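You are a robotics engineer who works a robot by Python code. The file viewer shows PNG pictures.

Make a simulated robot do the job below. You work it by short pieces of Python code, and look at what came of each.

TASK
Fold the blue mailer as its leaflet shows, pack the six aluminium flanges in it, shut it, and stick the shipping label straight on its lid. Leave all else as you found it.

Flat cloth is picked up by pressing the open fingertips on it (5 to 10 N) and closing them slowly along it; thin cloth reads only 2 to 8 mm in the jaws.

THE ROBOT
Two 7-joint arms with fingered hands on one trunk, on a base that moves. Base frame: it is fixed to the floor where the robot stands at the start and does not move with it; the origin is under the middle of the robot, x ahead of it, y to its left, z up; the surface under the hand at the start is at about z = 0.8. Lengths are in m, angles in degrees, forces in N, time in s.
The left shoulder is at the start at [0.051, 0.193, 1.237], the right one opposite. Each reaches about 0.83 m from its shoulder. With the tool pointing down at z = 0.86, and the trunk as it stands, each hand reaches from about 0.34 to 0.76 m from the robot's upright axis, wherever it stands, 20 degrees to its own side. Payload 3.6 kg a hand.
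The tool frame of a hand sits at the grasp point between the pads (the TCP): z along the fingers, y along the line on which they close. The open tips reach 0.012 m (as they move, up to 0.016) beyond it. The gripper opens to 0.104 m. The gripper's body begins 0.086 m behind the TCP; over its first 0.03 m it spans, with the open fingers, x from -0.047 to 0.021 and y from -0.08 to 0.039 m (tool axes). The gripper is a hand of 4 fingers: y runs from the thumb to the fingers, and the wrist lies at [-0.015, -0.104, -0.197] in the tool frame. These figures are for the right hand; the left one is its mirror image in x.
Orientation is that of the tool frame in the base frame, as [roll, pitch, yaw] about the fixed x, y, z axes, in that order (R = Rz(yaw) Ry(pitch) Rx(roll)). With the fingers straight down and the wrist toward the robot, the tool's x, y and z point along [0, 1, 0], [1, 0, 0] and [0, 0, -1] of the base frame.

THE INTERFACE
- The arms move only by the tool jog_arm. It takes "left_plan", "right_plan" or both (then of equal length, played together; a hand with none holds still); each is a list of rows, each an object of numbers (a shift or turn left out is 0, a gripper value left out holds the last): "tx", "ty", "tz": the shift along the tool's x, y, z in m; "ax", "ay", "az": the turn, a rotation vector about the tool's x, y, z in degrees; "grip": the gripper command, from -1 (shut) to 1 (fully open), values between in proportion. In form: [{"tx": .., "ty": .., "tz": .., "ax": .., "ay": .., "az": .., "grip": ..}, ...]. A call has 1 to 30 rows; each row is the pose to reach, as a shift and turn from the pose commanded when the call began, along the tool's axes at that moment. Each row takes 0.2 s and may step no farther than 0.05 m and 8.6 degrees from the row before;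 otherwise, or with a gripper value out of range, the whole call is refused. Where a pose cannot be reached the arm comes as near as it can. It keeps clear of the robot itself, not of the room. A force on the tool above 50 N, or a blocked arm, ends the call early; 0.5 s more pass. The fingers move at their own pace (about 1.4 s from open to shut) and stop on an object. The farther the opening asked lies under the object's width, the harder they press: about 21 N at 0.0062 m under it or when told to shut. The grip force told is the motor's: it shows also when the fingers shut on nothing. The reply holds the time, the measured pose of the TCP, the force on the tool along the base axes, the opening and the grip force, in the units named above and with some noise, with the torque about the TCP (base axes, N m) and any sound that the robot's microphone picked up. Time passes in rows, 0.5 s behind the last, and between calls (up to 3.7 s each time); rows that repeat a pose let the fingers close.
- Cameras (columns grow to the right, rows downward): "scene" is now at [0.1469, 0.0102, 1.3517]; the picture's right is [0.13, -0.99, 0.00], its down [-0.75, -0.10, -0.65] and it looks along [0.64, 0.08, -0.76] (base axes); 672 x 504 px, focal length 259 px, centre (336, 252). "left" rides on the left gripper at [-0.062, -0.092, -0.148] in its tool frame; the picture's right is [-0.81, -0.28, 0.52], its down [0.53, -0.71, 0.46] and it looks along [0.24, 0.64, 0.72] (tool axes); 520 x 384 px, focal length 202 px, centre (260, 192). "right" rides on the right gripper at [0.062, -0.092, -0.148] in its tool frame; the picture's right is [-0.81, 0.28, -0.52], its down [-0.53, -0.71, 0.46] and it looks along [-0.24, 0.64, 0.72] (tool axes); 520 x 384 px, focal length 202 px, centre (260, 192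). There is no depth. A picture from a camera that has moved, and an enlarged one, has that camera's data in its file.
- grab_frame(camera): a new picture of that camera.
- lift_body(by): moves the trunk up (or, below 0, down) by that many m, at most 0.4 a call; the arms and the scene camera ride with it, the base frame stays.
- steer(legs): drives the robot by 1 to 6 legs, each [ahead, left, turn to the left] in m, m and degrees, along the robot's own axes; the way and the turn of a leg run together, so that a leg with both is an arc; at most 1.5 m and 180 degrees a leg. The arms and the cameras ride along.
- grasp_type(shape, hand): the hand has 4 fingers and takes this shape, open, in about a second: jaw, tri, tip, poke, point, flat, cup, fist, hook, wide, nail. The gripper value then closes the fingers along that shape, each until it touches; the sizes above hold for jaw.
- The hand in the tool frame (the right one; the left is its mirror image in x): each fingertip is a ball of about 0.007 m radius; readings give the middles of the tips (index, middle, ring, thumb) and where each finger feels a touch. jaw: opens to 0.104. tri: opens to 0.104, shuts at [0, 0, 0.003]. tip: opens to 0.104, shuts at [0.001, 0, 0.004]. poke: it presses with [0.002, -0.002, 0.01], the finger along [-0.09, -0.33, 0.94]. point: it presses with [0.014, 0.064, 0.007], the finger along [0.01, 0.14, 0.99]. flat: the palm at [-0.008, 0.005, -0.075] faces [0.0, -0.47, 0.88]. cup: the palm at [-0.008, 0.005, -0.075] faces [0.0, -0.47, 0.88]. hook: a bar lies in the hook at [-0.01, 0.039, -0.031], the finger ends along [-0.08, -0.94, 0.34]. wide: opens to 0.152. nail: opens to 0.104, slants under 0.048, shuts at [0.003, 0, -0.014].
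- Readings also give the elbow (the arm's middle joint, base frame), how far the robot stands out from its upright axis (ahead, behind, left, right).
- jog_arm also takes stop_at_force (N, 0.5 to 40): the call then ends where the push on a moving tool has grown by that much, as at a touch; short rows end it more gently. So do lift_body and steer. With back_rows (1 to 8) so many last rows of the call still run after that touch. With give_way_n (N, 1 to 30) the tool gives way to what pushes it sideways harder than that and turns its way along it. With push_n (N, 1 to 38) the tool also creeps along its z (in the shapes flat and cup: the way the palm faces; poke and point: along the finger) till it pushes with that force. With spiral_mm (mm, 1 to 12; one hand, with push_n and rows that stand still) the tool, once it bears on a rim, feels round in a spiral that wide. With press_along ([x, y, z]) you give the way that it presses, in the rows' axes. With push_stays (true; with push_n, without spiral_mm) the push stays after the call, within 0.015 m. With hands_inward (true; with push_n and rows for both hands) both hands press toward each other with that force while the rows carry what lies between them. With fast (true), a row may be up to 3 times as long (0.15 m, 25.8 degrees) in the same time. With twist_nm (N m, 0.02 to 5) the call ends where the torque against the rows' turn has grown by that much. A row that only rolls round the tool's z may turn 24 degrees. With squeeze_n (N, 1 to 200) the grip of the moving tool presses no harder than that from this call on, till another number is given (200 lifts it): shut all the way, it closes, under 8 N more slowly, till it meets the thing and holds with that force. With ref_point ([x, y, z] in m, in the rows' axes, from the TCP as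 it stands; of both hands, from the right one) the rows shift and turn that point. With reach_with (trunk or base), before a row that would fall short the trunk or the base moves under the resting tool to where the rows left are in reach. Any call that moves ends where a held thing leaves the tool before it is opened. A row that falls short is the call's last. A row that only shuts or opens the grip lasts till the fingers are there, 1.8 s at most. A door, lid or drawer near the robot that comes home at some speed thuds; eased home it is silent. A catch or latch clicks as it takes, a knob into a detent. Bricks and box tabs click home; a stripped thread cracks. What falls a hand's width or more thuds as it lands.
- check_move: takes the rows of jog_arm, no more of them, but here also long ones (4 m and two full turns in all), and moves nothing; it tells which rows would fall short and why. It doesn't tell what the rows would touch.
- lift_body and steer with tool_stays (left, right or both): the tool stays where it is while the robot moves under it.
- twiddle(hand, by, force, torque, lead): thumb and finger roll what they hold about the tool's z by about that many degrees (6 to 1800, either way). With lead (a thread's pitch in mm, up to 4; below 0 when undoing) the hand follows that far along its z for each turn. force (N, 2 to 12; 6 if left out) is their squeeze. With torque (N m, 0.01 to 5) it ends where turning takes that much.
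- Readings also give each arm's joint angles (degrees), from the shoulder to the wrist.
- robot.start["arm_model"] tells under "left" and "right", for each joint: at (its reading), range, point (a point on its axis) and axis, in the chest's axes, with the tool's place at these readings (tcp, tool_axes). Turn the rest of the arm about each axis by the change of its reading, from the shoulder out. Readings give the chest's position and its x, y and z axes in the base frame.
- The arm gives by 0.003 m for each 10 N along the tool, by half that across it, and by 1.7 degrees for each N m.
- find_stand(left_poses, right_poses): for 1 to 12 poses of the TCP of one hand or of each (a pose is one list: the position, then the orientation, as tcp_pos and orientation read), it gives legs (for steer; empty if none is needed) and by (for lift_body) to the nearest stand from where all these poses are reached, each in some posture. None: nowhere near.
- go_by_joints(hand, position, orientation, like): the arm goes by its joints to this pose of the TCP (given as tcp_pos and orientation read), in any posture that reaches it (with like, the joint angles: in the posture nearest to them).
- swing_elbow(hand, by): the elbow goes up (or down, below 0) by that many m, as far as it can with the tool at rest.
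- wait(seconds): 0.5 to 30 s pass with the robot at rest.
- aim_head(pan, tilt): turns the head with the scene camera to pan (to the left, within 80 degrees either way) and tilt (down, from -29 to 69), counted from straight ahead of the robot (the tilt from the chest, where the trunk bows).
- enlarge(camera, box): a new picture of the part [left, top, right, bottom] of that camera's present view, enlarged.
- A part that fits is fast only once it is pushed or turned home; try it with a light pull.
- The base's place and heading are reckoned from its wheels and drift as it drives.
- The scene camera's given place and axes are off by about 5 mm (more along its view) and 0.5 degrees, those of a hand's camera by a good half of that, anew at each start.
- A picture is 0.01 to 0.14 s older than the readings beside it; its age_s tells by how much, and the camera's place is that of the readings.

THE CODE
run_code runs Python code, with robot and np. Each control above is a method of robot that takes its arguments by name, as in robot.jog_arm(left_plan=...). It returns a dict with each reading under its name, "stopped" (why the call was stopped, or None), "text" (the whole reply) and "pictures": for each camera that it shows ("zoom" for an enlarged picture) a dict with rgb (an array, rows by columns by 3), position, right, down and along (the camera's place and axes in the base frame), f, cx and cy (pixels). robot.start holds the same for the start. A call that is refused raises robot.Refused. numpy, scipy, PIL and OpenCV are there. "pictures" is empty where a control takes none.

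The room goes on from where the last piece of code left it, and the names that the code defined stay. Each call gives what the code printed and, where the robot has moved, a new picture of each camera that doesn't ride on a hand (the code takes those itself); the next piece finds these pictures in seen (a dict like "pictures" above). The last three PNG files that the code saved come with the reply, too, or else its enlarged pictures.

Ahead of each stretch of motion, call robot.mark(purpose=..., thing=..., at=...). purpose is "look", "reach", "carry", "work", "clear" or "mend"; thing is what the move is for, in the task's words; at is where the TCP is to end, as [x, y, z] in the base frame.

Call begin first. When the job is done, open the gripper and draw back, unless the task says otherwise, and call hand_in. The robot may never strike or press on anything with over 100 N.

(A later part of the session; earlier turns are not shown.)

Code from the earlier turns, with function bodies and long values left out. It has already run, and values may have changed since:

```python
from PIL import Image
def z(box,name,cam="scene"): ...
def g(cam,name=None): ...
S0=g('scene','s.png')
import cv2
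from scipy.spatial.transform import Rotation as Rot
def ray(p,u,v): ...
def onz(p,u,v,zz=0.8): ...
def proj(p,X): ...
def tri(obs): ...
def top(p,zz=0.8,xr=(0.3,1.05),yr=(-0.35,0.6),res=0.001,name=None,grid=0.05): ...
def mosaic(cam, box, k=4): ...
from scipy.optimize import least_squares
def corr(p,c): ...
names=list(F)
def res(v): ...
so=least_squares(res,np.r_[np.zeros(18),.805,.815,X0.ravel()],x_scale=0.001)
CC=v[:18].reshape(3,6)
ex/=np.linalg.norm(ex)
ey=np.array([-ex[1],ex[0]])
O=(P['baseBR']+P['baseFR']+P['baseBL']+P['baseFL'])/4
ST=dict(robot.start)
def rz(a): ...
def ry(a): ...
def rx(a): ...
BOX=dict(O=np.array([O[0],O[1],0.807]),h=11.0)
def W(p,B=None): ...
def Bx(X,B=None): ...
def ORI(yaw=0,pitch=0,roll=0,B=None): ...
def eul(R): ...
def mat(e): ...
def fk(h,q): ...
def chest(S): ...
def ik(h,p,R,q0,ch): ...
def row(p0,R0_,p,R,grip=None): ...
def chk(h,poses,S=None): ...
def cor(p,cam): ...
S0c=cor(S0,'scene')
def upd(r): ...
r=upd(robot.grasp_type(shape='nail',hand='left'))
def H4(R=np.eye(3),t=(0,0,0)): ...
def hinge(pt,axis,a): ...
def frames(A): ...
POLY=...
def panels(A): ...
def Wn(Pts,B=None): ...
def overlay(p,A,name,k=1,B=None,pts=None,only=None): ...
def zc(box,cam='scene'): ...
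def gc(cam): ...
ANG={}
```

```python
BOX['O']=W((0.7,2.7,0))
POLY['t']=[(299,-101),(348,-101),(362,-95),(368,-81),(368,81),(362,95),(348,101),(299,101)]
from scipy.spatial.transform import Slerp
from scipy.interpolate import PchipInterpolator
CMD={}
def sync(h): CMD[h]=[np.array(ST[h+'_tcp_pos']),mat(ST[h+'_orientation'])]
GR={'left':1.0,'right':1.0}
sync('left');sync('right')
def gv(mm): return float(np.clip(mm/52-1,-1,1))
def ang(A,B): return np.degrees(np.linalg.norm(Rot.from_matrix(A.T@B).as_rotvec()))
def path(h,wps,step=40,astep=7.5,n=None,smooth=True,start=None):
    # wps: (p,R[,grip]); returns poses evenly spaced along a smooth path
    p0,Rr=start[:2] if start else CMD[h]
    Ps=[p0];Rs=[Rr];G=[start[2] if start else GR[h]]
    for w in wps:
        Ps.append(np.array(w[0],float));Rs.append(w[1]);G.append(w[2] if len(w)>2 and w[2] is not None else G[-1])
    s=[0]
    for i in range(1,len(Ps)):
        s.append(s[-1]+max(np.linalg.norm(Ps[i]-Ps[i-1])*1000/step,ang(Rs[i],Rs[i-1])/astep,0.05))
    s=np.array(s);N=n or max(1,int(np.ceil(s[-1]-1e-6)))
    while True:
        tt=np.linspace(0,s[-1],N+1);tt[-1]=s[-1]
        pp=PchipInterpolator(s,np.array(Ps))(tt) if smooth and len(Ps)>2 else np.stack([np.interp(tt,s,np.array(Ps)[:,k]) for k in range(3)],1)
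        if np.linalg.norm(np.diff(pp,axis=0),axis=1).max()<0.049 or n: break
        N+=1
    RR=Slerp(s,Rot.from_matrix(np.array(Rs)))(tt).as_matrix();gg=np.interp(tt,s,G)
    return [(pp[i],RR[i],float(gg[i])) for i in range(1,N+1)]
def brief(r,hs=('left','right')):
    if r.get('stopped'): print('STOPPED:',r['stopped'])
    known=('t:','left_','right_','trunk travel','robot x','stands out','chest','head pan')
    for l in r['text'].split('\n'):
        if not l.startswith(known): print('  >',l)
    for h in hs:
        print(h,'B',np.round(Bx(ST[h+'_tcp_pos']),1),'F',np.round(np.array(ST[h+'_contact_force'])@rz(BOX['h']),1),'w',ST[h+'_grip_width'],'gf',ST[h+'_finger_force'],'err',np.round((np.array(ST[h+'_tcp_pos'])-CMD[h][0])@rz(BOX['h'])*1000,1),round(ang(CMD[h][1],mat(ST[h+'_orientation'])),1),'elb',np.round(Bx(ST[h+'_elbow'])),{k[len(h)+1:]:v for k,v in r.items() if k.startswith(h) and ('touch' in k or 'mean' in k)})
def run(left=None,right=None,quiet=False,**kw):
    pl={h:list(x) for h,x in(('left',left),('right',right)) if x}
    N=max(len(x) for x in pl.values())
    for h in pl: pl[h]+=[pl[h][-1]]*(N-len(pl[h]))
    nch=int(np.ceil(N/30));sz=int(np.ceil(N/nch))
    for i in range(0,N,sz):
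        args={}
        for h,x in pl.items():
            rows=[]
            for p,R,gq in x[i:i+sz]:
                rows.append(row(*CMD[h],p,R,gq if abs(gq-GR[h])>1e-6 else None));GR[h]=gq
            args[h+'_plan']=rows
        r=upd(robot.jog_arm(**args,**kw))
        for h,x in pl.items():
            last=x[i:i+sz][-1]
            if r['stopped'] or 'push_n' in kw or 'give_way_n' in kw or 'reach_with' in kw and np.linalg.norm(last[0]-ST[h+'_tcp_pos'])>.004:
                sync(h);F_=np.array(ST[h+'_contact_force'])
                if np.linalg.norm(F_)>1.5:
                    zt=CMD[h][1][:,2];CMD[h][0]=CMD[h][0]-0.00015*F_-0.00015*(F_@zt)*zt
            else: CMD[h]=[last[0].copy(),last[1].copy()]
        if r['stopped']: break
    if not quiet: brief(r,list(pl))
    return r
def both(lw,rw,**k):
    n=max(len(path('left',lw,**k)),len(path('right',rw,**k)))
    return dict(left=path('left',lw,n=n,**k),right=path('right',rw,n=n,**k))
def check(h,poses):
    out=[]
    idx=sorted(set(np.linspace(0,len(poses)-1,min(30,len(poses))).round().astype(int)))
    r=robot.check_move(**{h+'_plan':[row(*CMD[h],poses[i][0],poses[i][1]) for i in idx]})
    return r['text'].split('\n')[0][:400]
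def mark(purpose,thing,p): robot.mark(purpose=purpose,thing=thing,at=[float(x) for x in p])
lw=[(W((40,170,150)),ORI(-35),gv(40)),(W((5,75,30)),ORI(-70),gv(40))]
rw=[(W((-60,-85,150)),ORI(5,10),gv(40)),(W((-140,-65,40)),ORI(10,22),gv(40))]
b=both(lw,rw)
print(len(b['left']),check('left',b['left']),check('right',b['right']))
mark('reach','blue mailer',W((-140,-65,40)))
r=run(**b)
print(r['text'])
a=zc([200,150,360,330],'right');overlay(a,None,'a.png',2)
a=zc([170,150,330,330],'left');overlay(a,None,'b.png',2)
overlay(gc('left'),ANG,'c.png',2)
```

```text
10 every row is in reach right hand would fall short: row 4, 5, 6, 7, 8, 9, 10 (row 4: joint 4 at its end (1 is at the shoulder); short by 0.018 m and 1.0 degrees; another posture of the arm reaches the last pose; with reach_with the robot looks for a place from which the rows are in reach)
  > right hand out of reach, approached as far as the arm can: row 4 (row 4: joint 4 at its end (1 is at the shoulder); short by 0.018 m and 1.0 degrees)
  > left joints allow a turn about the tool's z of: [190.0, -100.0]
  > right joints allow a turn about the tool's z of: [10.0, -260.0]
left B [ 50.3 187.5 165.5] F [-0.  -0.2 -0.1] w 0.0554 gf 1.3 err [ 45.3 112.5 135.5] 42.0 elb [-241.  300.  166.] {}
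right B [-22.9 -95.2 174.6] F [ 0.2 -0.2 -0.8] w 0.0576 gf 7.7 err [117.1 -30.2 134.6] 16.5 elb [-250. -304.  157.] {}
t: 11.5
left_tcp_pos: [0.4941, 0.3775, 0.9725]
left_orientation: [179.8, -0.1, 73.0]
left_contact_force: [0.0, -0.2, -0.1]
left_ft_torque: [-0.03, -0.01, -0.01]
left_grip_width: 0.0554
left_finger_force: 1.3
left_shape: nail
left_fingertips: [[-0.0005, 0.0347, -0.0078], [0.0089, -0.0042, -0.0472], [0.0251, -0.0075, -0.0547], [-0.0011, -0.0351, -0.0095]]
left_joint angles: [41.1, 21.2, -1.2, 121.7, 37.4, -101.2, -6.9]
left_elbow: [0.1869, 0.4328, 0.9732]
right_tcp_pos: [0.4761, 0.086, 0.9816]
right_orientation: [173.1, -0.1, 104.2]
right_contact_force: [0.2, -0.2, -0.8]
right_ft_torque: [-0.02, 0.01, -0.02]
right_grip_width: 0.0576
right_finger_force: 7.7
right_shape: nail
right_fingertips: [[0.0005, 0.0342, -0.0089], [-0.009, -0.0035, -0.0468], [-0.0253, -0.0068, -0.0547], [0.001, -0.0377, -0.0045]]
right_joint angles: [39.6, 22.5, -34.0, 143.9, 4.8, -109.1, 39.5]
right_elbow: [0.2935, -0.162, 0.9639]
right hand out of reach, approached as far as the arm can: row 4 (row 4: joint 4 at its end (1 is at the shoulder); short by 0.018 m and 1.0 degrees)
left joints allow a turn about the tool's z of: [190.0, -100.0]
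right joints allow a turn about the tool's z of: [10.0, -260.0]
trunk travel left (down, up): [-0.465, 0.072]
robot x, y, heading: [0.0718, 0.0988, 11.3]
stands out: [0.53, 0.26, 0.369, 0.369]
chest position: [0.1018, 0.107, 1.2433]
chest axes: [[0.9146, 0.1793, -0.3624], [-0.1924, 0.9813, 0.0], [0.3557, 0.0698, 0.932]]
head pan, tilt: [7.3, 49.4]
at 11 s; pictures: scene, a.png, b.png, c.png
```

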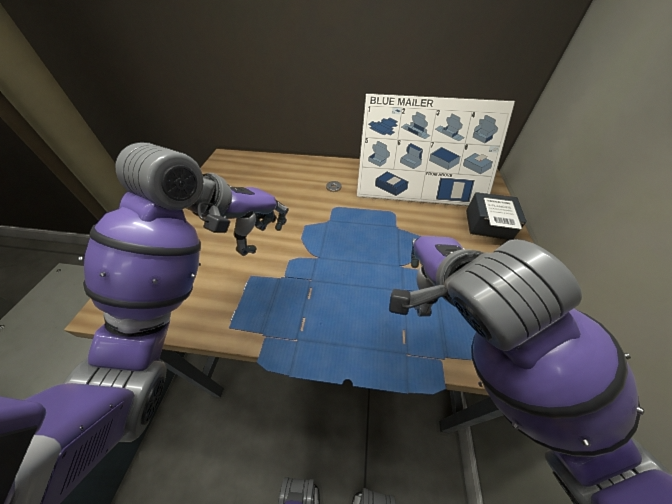

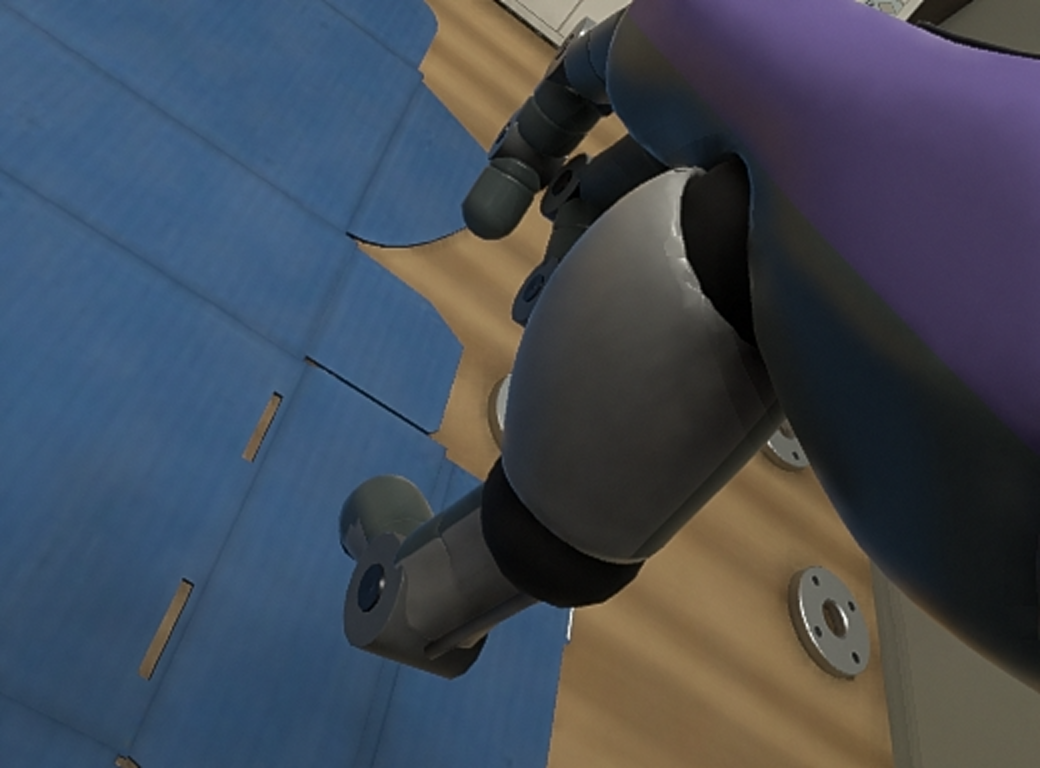

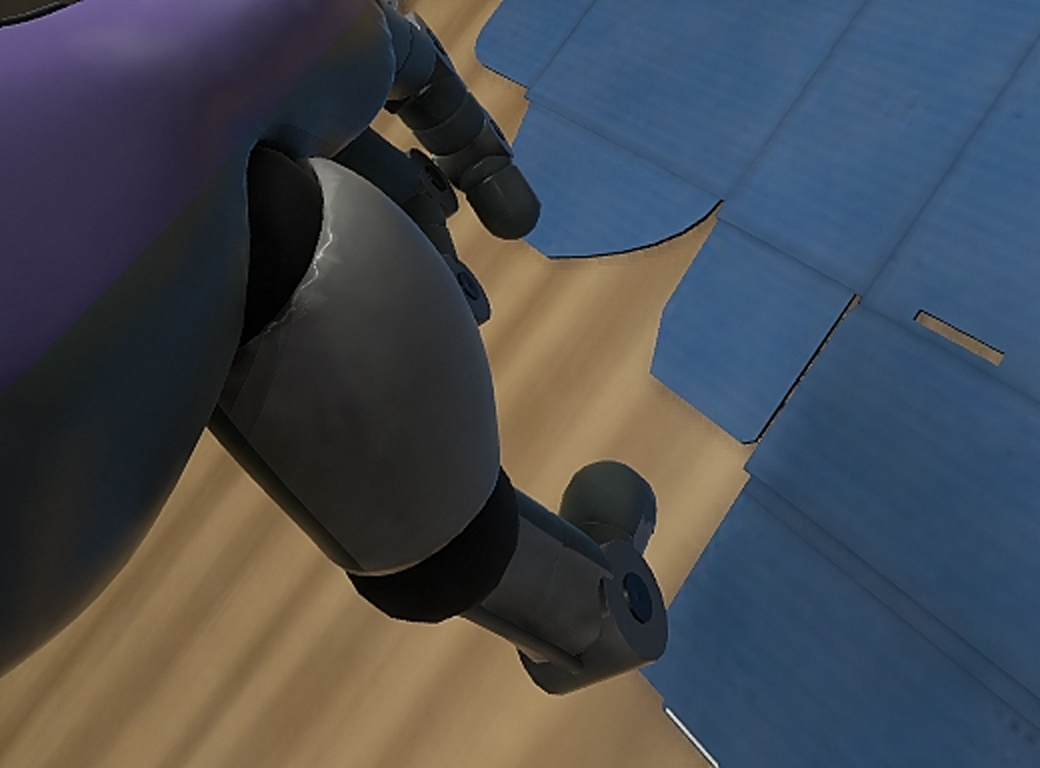

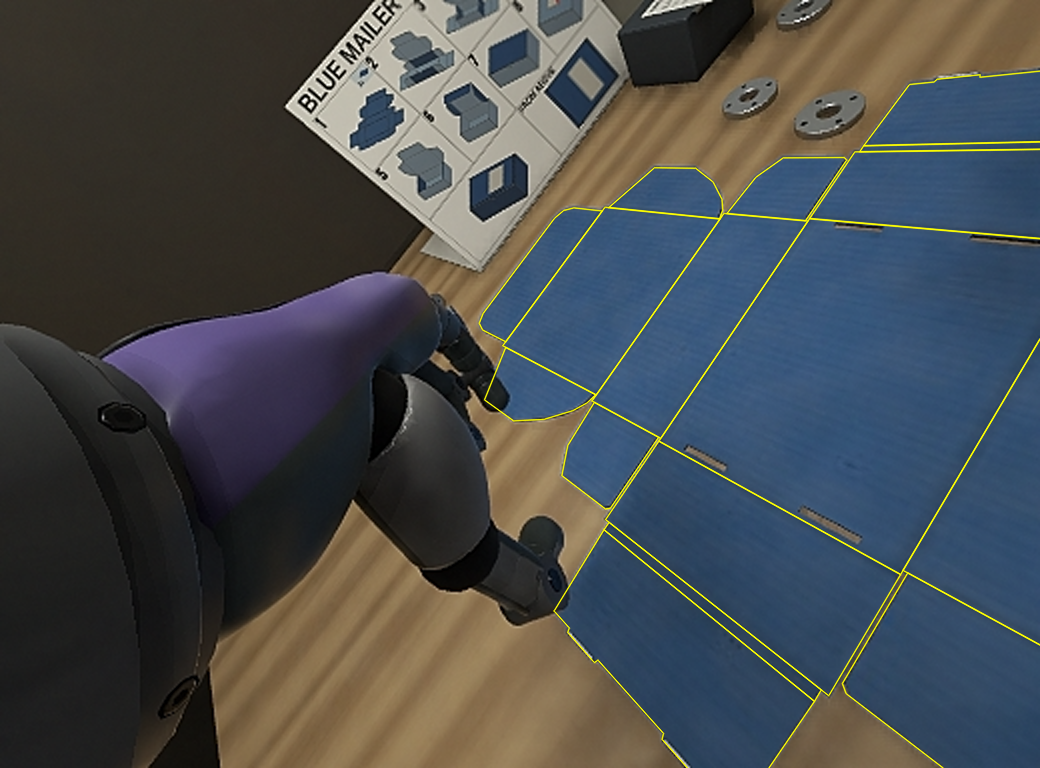

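```python
sync('left');sync('right');GR['left']=gv(56);GR['right']=gv(56)
_run=run
def run(left=None,right=None,quiet=False,nocheck=False,**kw):
    pl={h:list(x) for h,x in(('left',left),('right',right)) if x}
    if not nocheck:
        for h,x in pl.items():
            c=check(h,x)
            if not c.startswith('every row'): raise RuntimeError(c)
    N=max(len(x) for x in pl.values())
    for h in pl: pl[h]+=[pl[h][-1]]*(N-len(pl[h]))
    nch=int(np.ceil(N/30));sz=int(np.ceil(N/nch))
    for i in range(0,N,sz):
        args={}
        for h,x in pl.items():
            rows=[]
            for p,R,gq in x[i:i+sz]:
                rows.append(row(*CMD[h],p,R,gq if abs(gq-GR[h])>1e-6 else None));GR[h]=gq
            args[h+'_plan']=rows
        r=upd(robot.jog_arm(**args,**kw))
        short='out of reach' in r['text'] or 'short' in r['text']
        for h,x in pl.items():
            last=x[i:i+sz][-1]
            if r['stopped'] or short or 'push_n' in kw or 'give_way_n' in kw or np.linalg.norm(last[0]-ST[h+'_tcp_pos'])>.012:
                sync(h);F_=np.array(ST[h+'_contact_force'])
                if np.linalg.norm(F_)>1.5:
                    zt=CMD[h][1][:,2];CMD[h][0]=CMD[h][0]-0.00015*F_-0.00015*(F_@zt)*zt
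            else: CMD[h]=[last[0].copy(),last[1].copy()]
        if r['stopped'] or short: break
    if not quiet: brief(r,list(pl))
    return r
def tips(h): return np.array(ST[h+'_tcp_pos'])+np.array(ST[h+'_fingertips'])@mat(ST[h+'_orientation']).T
a=zc([195,170,307,254+10]);overlay(a,None,'a.png',2,pts=list(tips('left'))+[np.array(ST['left_tcp_pos'])])
# side view of left hand, mapped on its own y-z plane
def side(p,h,name,x=0.0):
    ys=np.arange(-0.12,0.09,0.0002);zs=np.arange(-0.13,0.03,0.0002)
    Z_,Y_=np.meshgrid(zs,ys,indexing='ij')
    Pw=np.array(ST[h+'_tcp_pos'])+np.stack([np.full_like(Y_,x),Y_,Z_],-1)@mat(ST[h+'_orientation']).T
    uv=proj(p,Pw).astype(np.float32)
    im=np.ascontiguousarray(cv2.remap(p['rgb'],uv[...,0]-.5,uv[...,1]-.5,cv2.INTER_CUBIC))
    for y in range(-120,90,10):
        for zq in range(-130,30,10): cv2.circle(im,(int((y+120)*5),int((zq+130)*5)),3 if y==0 or zq==0 else 1,(255,0,0),-1)
    Image.fromarray(im).save(name)
side(a,'left','b.png')
overlay(gc('right'),None,'c.png',2)
```

```text
at 11 s; pictures: a.png, b.png, c.png
```

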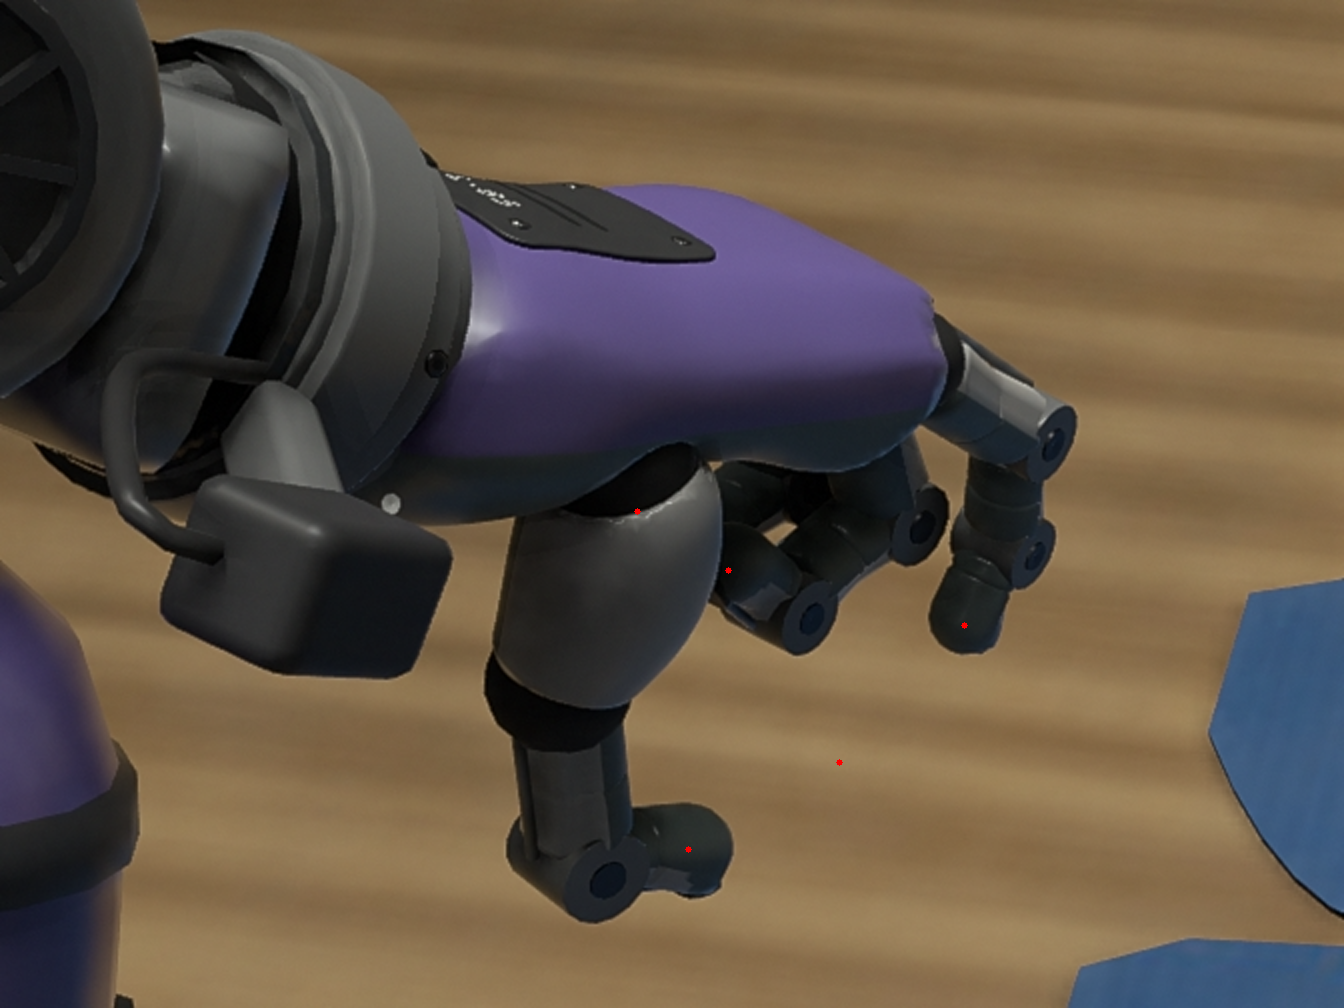

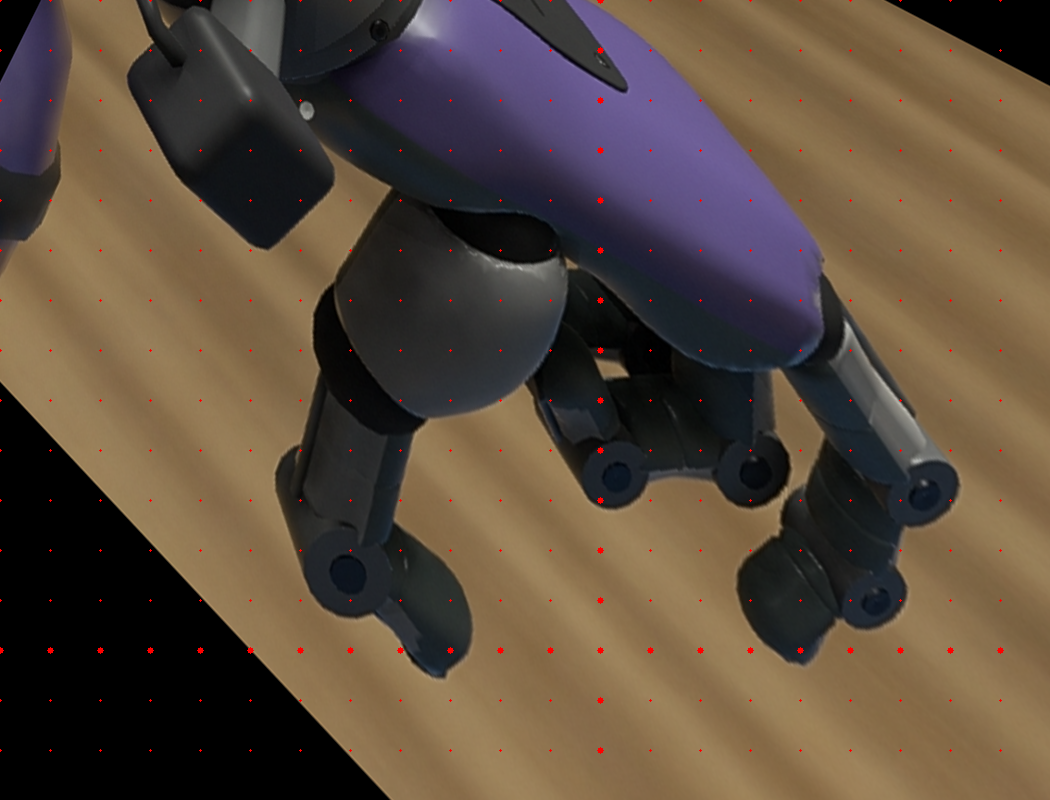

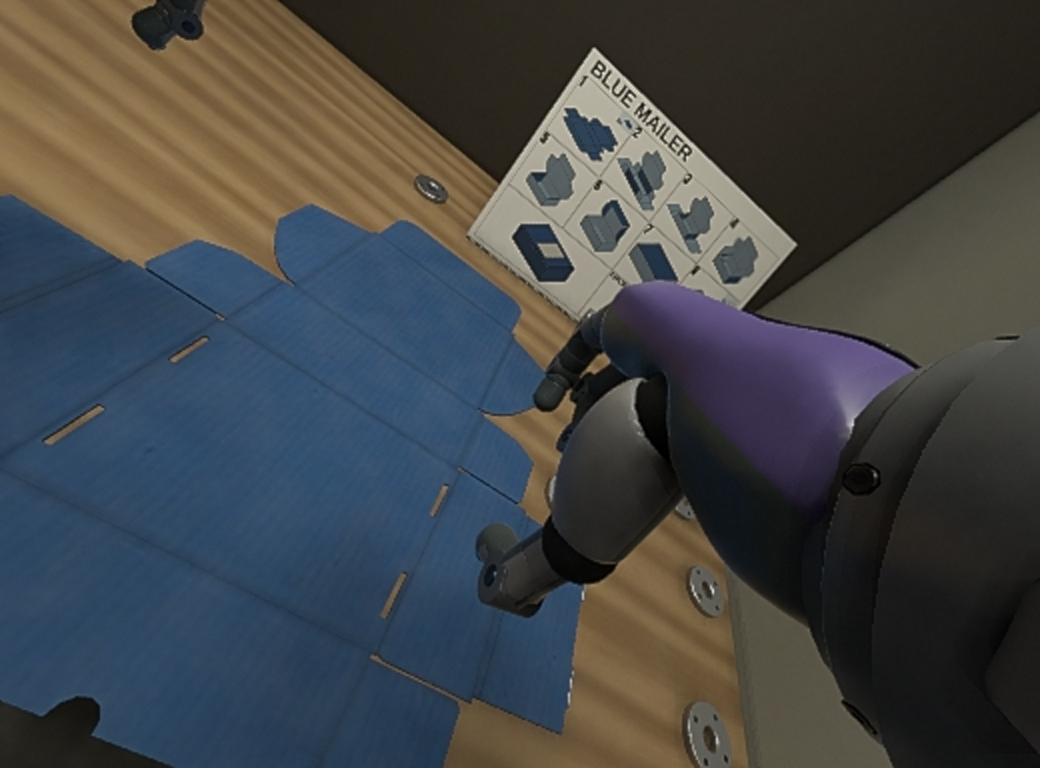

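```python
TH=np.array([0,-0.029,-0.010]);IX=np.array([0,0.029,-0.010])
def thumb(p,R,g_=None): return (W(p)-R@TH,R,g_)
def index(p,R,g_=None): return (W(p)-R@IX,R,g_)
lw=[(W((15,110,80)),ORI(-62),gv(44)),(W((5,75,14)),ORI(-70),gv(44))]
rw=[(W((-50,-80,100)),ORI(15,10),gv(44)),(W((-115,-68,45)),ORI(18,20),gv(44)),thumb((-168,-70,-4),ORI(15,28))]
b=both(lw,rw)
print(len(b['left']),check('left',b['left']),check('right',b['right']))
print(np.round(Bx(rw[-1][0]+rw[-1][1]@IX)))
def fw(th,r_=64,yaw=15,pitch=28,v=-70,off=9):
    t=np.radians(th);return thumb((-77-r_*np.cos(t)-off*np.sin(t),v,-1+r_*np.sin(t)-off*np.cos(t)),ORI(yaw,pitch))
arc=[fw(-3,80),fw(-3,66)]+[fw(t,66-4*min(t/60,1),15+10*min(t/90,1),28-28*min(t/100,1)) for t in range(10,121,10)]
print(check('right',b['right']+arc))
```

```text
7 every row is in reach every row is in reach
[-119.  -57.   23.]
every row is in reach
at 11 s; pictures: scene
```

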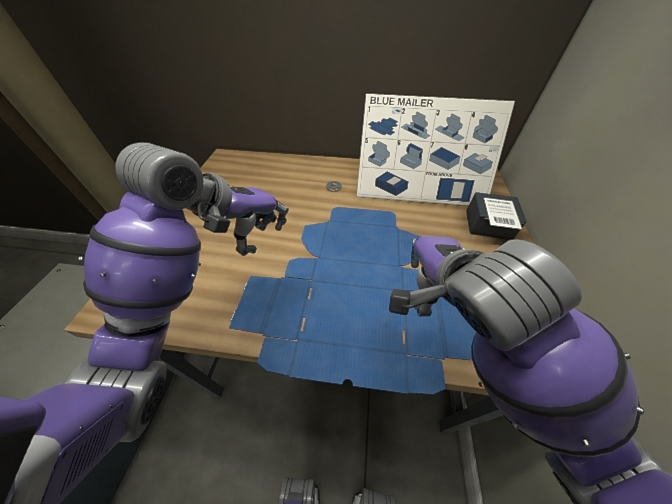

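```python
rw=[(W((-50,-80,100)),ORI(15,10),gv(44)),(W((-115,-68,45)),ORI(18,22),gv(44)),thumb((-168,-70,-6),ORI(15,32))]
mark('reach','blue mailer',rw[-1][0])
r=run(**both(lw,rw))
mark('work','blue mailer',W((5,75,3)))
r=run(left=[(*CMD['left'],GR['left'])]*4,push_n=8,push_stays=True)
print(ST['left_tcp_pos'],ST['left_fingertips'],ST['right_fingertips'],ST['left_ft_torque'])
overlay(gc('right'),ANG,'a.png',2)
overlay(zc([215,235,495,445]),ANG,'b.png',2)
overlay(gc('left'),ANG,'c.png',2)
```

```text
> left joints allow a turn about the tool's z of: [170.0, -60.0]
  > right joints allow a turn about the tool's z of: [0.0, -280.0]
left B [ 6.  75.9 16.7] F [ 0.1 -0.2 -0.3] w 0.0439 gf 0.0 err [1.  0.9 2.7] 0.4 elb [-277.  275.  142.] {}
right B [-141.7  -63.7    3.4] F [-0.3 -0.4  0.3] w 0.0437 gf 0.0 err [-2.6 -1.4  2.5] 0.5 elb [-511. -334.  187.] {}
  > left joints allow a turn about the tool's z of: [170.0, -60.0]
left B [ 5.  75.2  2.7] F [0.3 0.3 1. ] w 0.0439 gf 0.2 err [0. 0. 0.] 0.0 elb [-282.  274.  141.] {'mean force': [0.16, -0.37, -0.11]}
[0.471, 0.2586, 0.8097] [[-0.0013, 0.0289, -0.0141], [0.0089, -0.0042, -0.0472], [0.025, -0.0075, -0.0556], [-0.0021, -0.03, -0.0146]] [[0.001, 0.0287, -0.0142], [-0.009, -0.0035, -0.0468], [-0.0255, -0.007, -0.0563], [0.0016, -0.0298, -0.0151]] [0.02, -0.02, -0.04]
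at 15 s; pictures: scene, a.png, b.png, c.png
```

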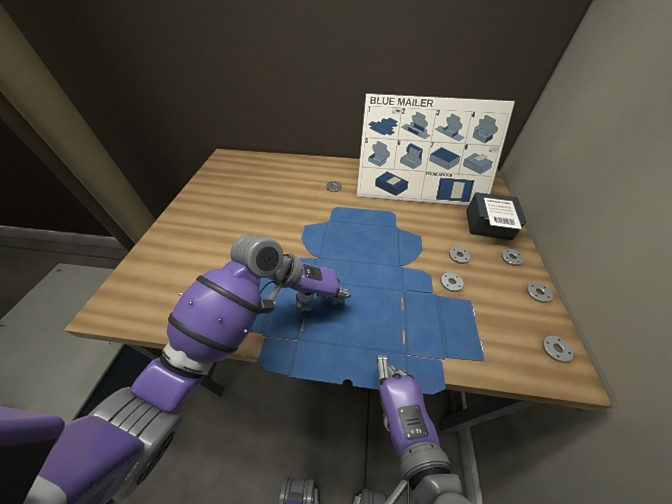

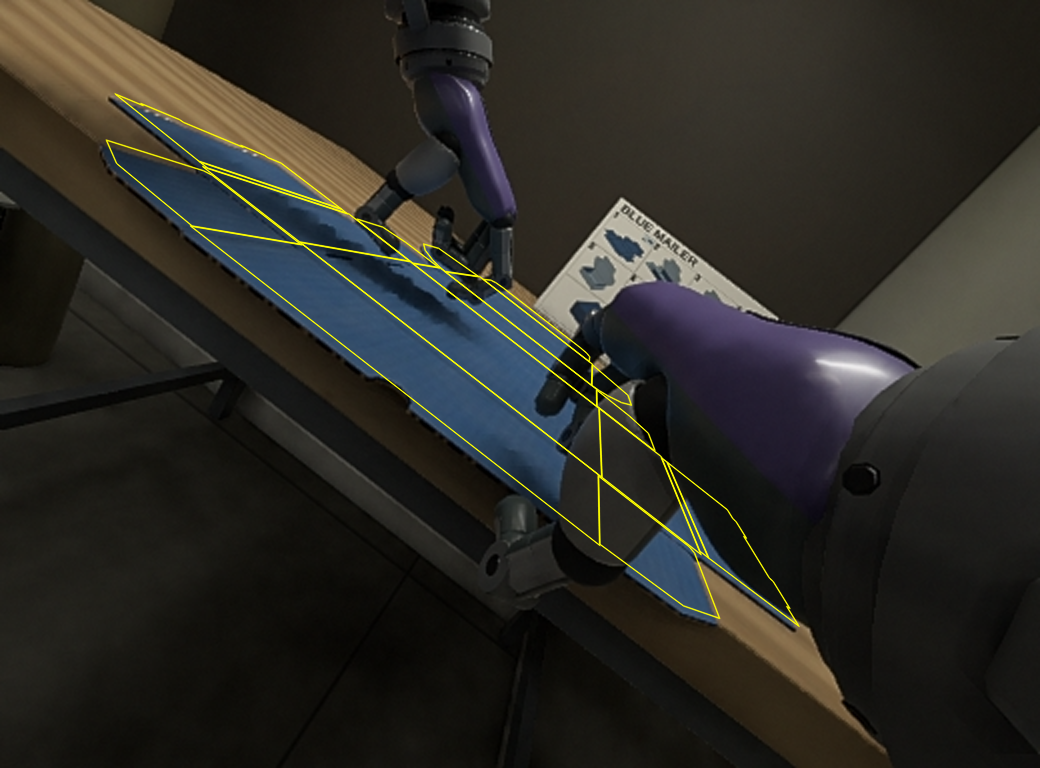

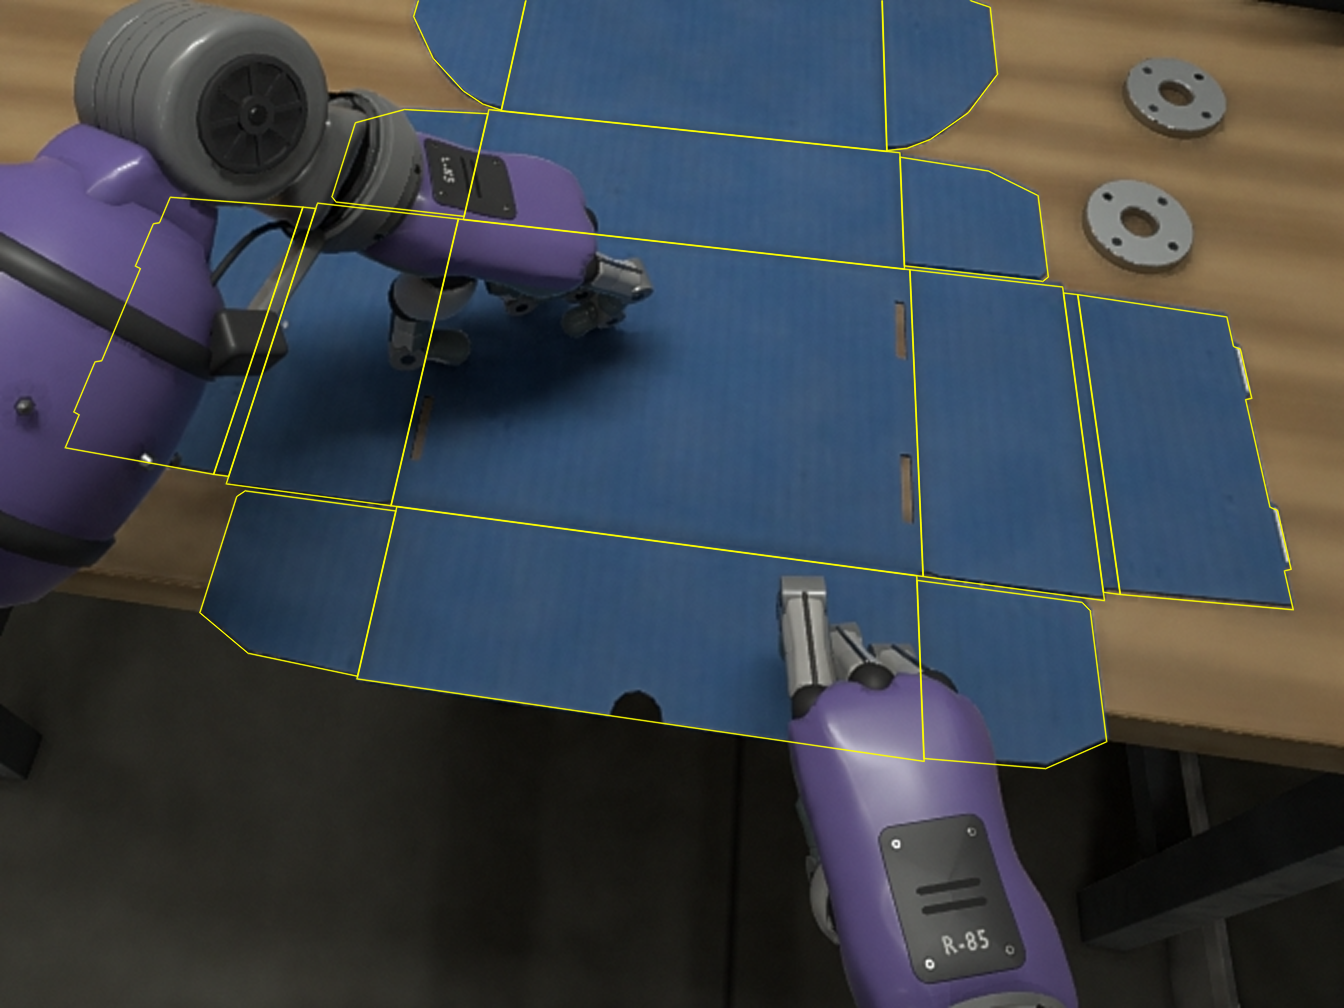

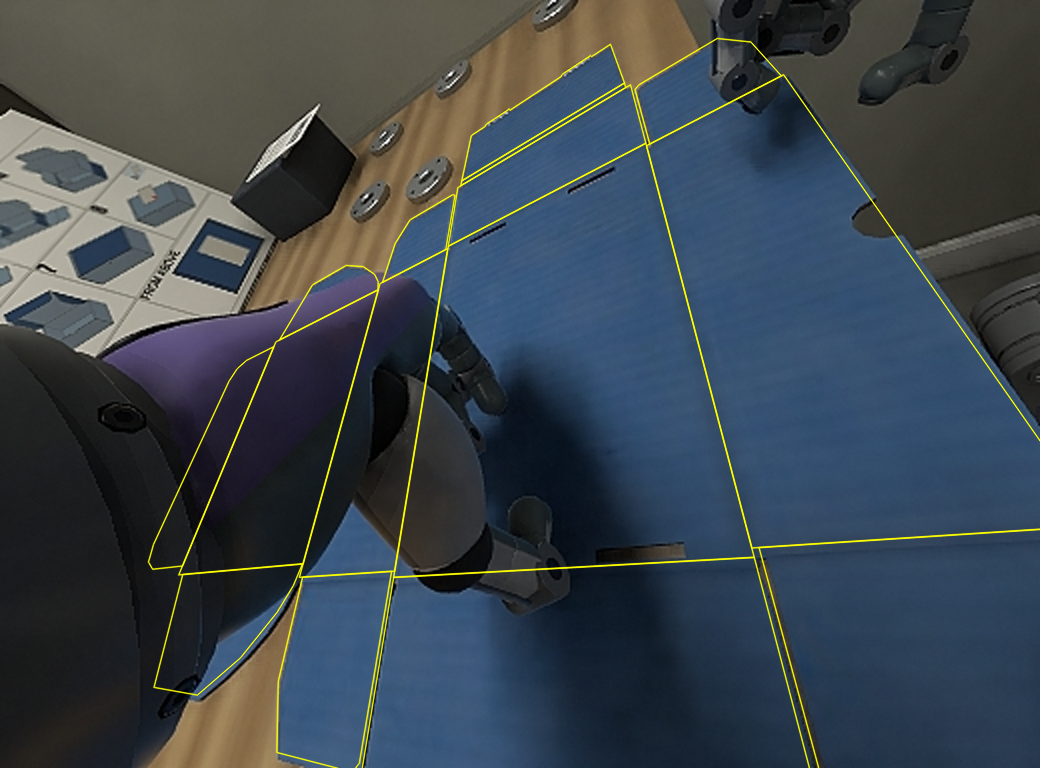

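```python
r=run(left=[(*CMD['left'],GR['left'])]*5,push_n=8,push_stays=True)
print(r['text'])
a=zc([140,70,280,175],'right');side(a,'left','a.png')
```

```text
> left joints allow a turn about the tool's z of: [160.0, -60.0]
left B [  4.2  74.  -10. ] F [-1.1  0.   4.8] w 0.0442 gf 0.0 err [-0.2  0.   1.4] 0.0 elb [-288.  272.  140.] {'mean force': [0.02, -0.01, 0.47], 'touch': [[-0.0044, 0.0249, -0.0071], None, None, [0.0018, -0.0254, -0.0075]]}
t: 15.8
left_tcp_pos: [0.4705, 0.2573, 0.797]
left_orientation: [-180.0, 0.2, 31.1]
left_contact_force: [-1.1, -0.2, 4.8]
left_mean force: [0.02, -0.01, 0.47]
left_still pressing with: 8
left_ft_torque: [0.02, 0.01, 0.0]
left_grip_width: 0.0442
left_finger_force: 0.0
left_shape: nail
left_fingertips: [[-0.0013, 0.0289, -0.0141], [0.0089, -0.0042, -0.0472], [0.025, -0.0075, -0.0556], [-0.0021, -0.03, -0.0146]]
left_touch: [[-0.0044, 0.0249, -0.0071], -, -, [0.0018, -0.0254, -0.0075]]
left_joint angles: [31.8, 17.3, -18.6, 100.7, 47.6, -79.6, -47.3]
left_elbow: [0.1462, 0.3957, 0.947]
right_tcp_pos: [0.3551, 0.0954, 0.8107]
right_orientation: [148.3, 0.0, 116.3]
right_contact_force: [-0.6, 0.1, 0.3]
right_mean force: [0.06, -0.01, 0.25]
right_ft_torque: [0.02, -0.03, -0.04]
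right_grip_width: 0.0437
right_finger_force: 0.0
right_shape: nail
right_fingertips: [[0.001, 0.0287, -0.0142], [-0.009, -0.0035, -0.0468], [-0.0255, -0.007, -0.0563], [0.0016, -0.0298, -0.0151]]
right_joint angles: [-14.2, 29.8, -38.3, 126.0, -66.9, -33.4, 73.1]
right_elbow: [0.044, -0.2424, 0.9952]
left joints allow a turn about the tool's z of: [160.0, -60.0]
trunk travel left (down, up): [-0.465, 0.072]
robot x, y, heading: [0.0718, 0.0988, 11.3]
stands out: [0.477, 0.26, 0.344, 0.407]
chest position: [0.1012, 0.1068, 1.2434]
chest axes: [[0.9149, 0.1794, -0.3617], [-0.1924, 0.9813, 0.0], [0.355, 0.0696, 0.9323]]
head pan, tilt: [7.3, 49.4]
at 16 s; pictures: scene, a.png
```

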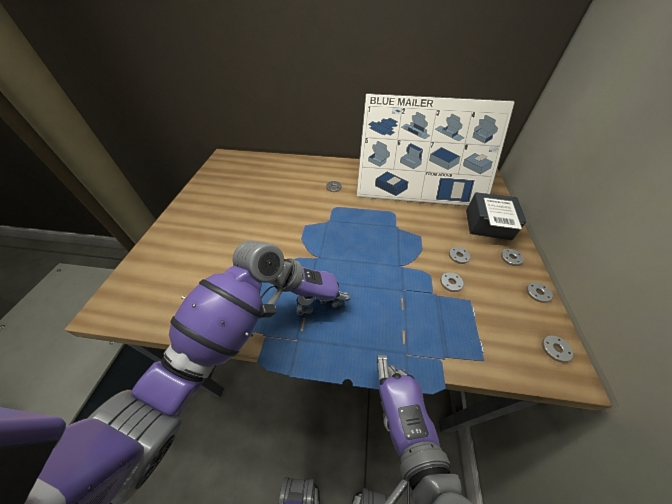

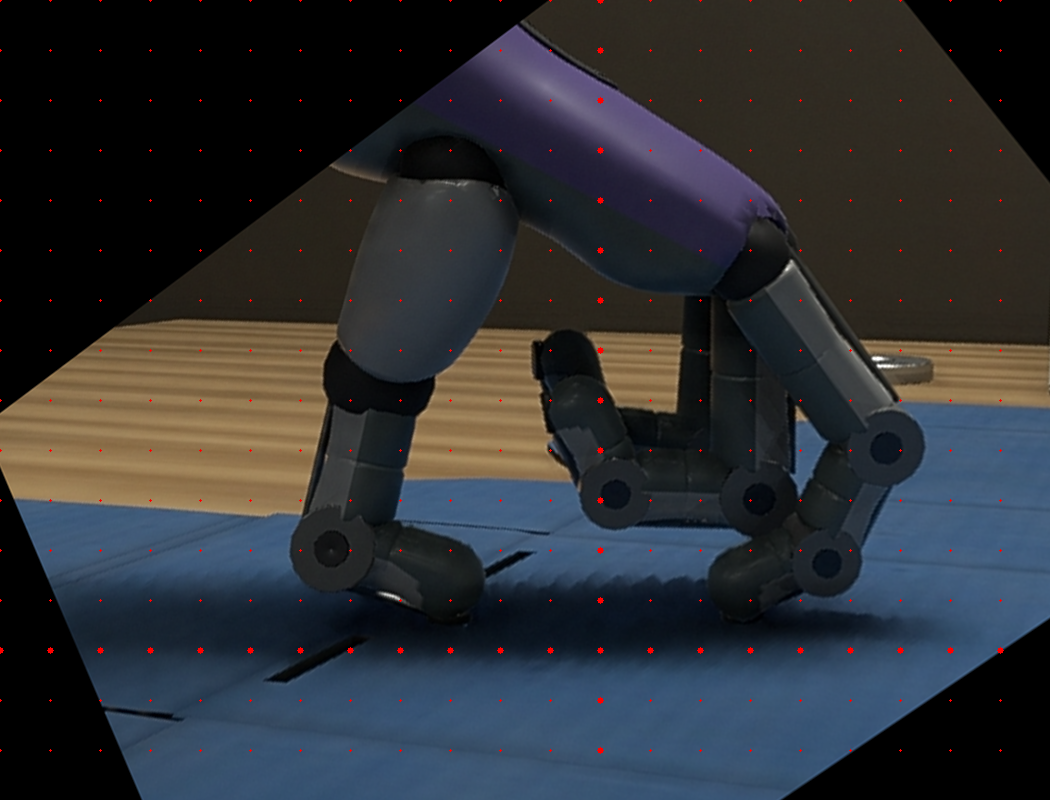

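```python
def res2(v): return np.r_[res(v),(v[18]-0.803)/0.0005]
so=least_squares(res2,so.x,x_scale=0.001);v=so.x;CC=v[:18].reshape(3,6);print(CC[:,:3],np.degrees(CC[:,3:]),v[18:20])
P={n:v[20:].reshape(-1,2)[i] for i,n in enumerate(names)}
O2=(P['baseBR']+P['baseFR']+P['baseBL']+P['baseFL'])/4
print(O2-O,[(n,np.round(1000*np.array([(P[n]-O2)@ex,(P[n]-O2)@ey]),1)) for n in('inRB','inLB','lidFR','lidFL','outRB','outLB','frontR','backTR','baseBR','baseBL','slotRB')])
BOX['O'][2]=0.803;BOX['O'][:2]+=O2-O
overlay(gc('right'),ANG,'a.png',2)
overlay(zc([215,235,495,445]),ANG,'b.png',2)
overlay(gc('left'),ANG,'c.png',2)
```

```text
[[ 0.0006  0.0038 -0.0048]
 [ 0.0001 -0.0005  0.0034]
 [-0.0001 -0.0004 -0.0009]] [[-0.4752 -0.0772 -0.1719]
 [ 0.0423 -0.0069  0.0848]
 [-0.0344  0.101  -0.1806]] [0.8031 0.809 ]
[0.0013 0.0011] [('inRB', array([  70.2, -273.6])), ('inLB', array([ 71. , 273.3])), ('lidFR', array([ 301.2, -108.5])), ('lidFL', array([302. , 107.5])), ('outRB', array([  77.5, -194.4])), ('outLB', array([ 78.1, 193.7])), ('frontR', array([-149.6, -115.5])), ('backTR', array([ 151.6, -115.5])), ('baseBR', array([  77.1, -117.5])), ('baseBL', array([ 78.1, 117.4])), ('slotRB', array([  56.4, -109.6]))]
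at 16 s; pictures: a.png, b.png, c.png
```

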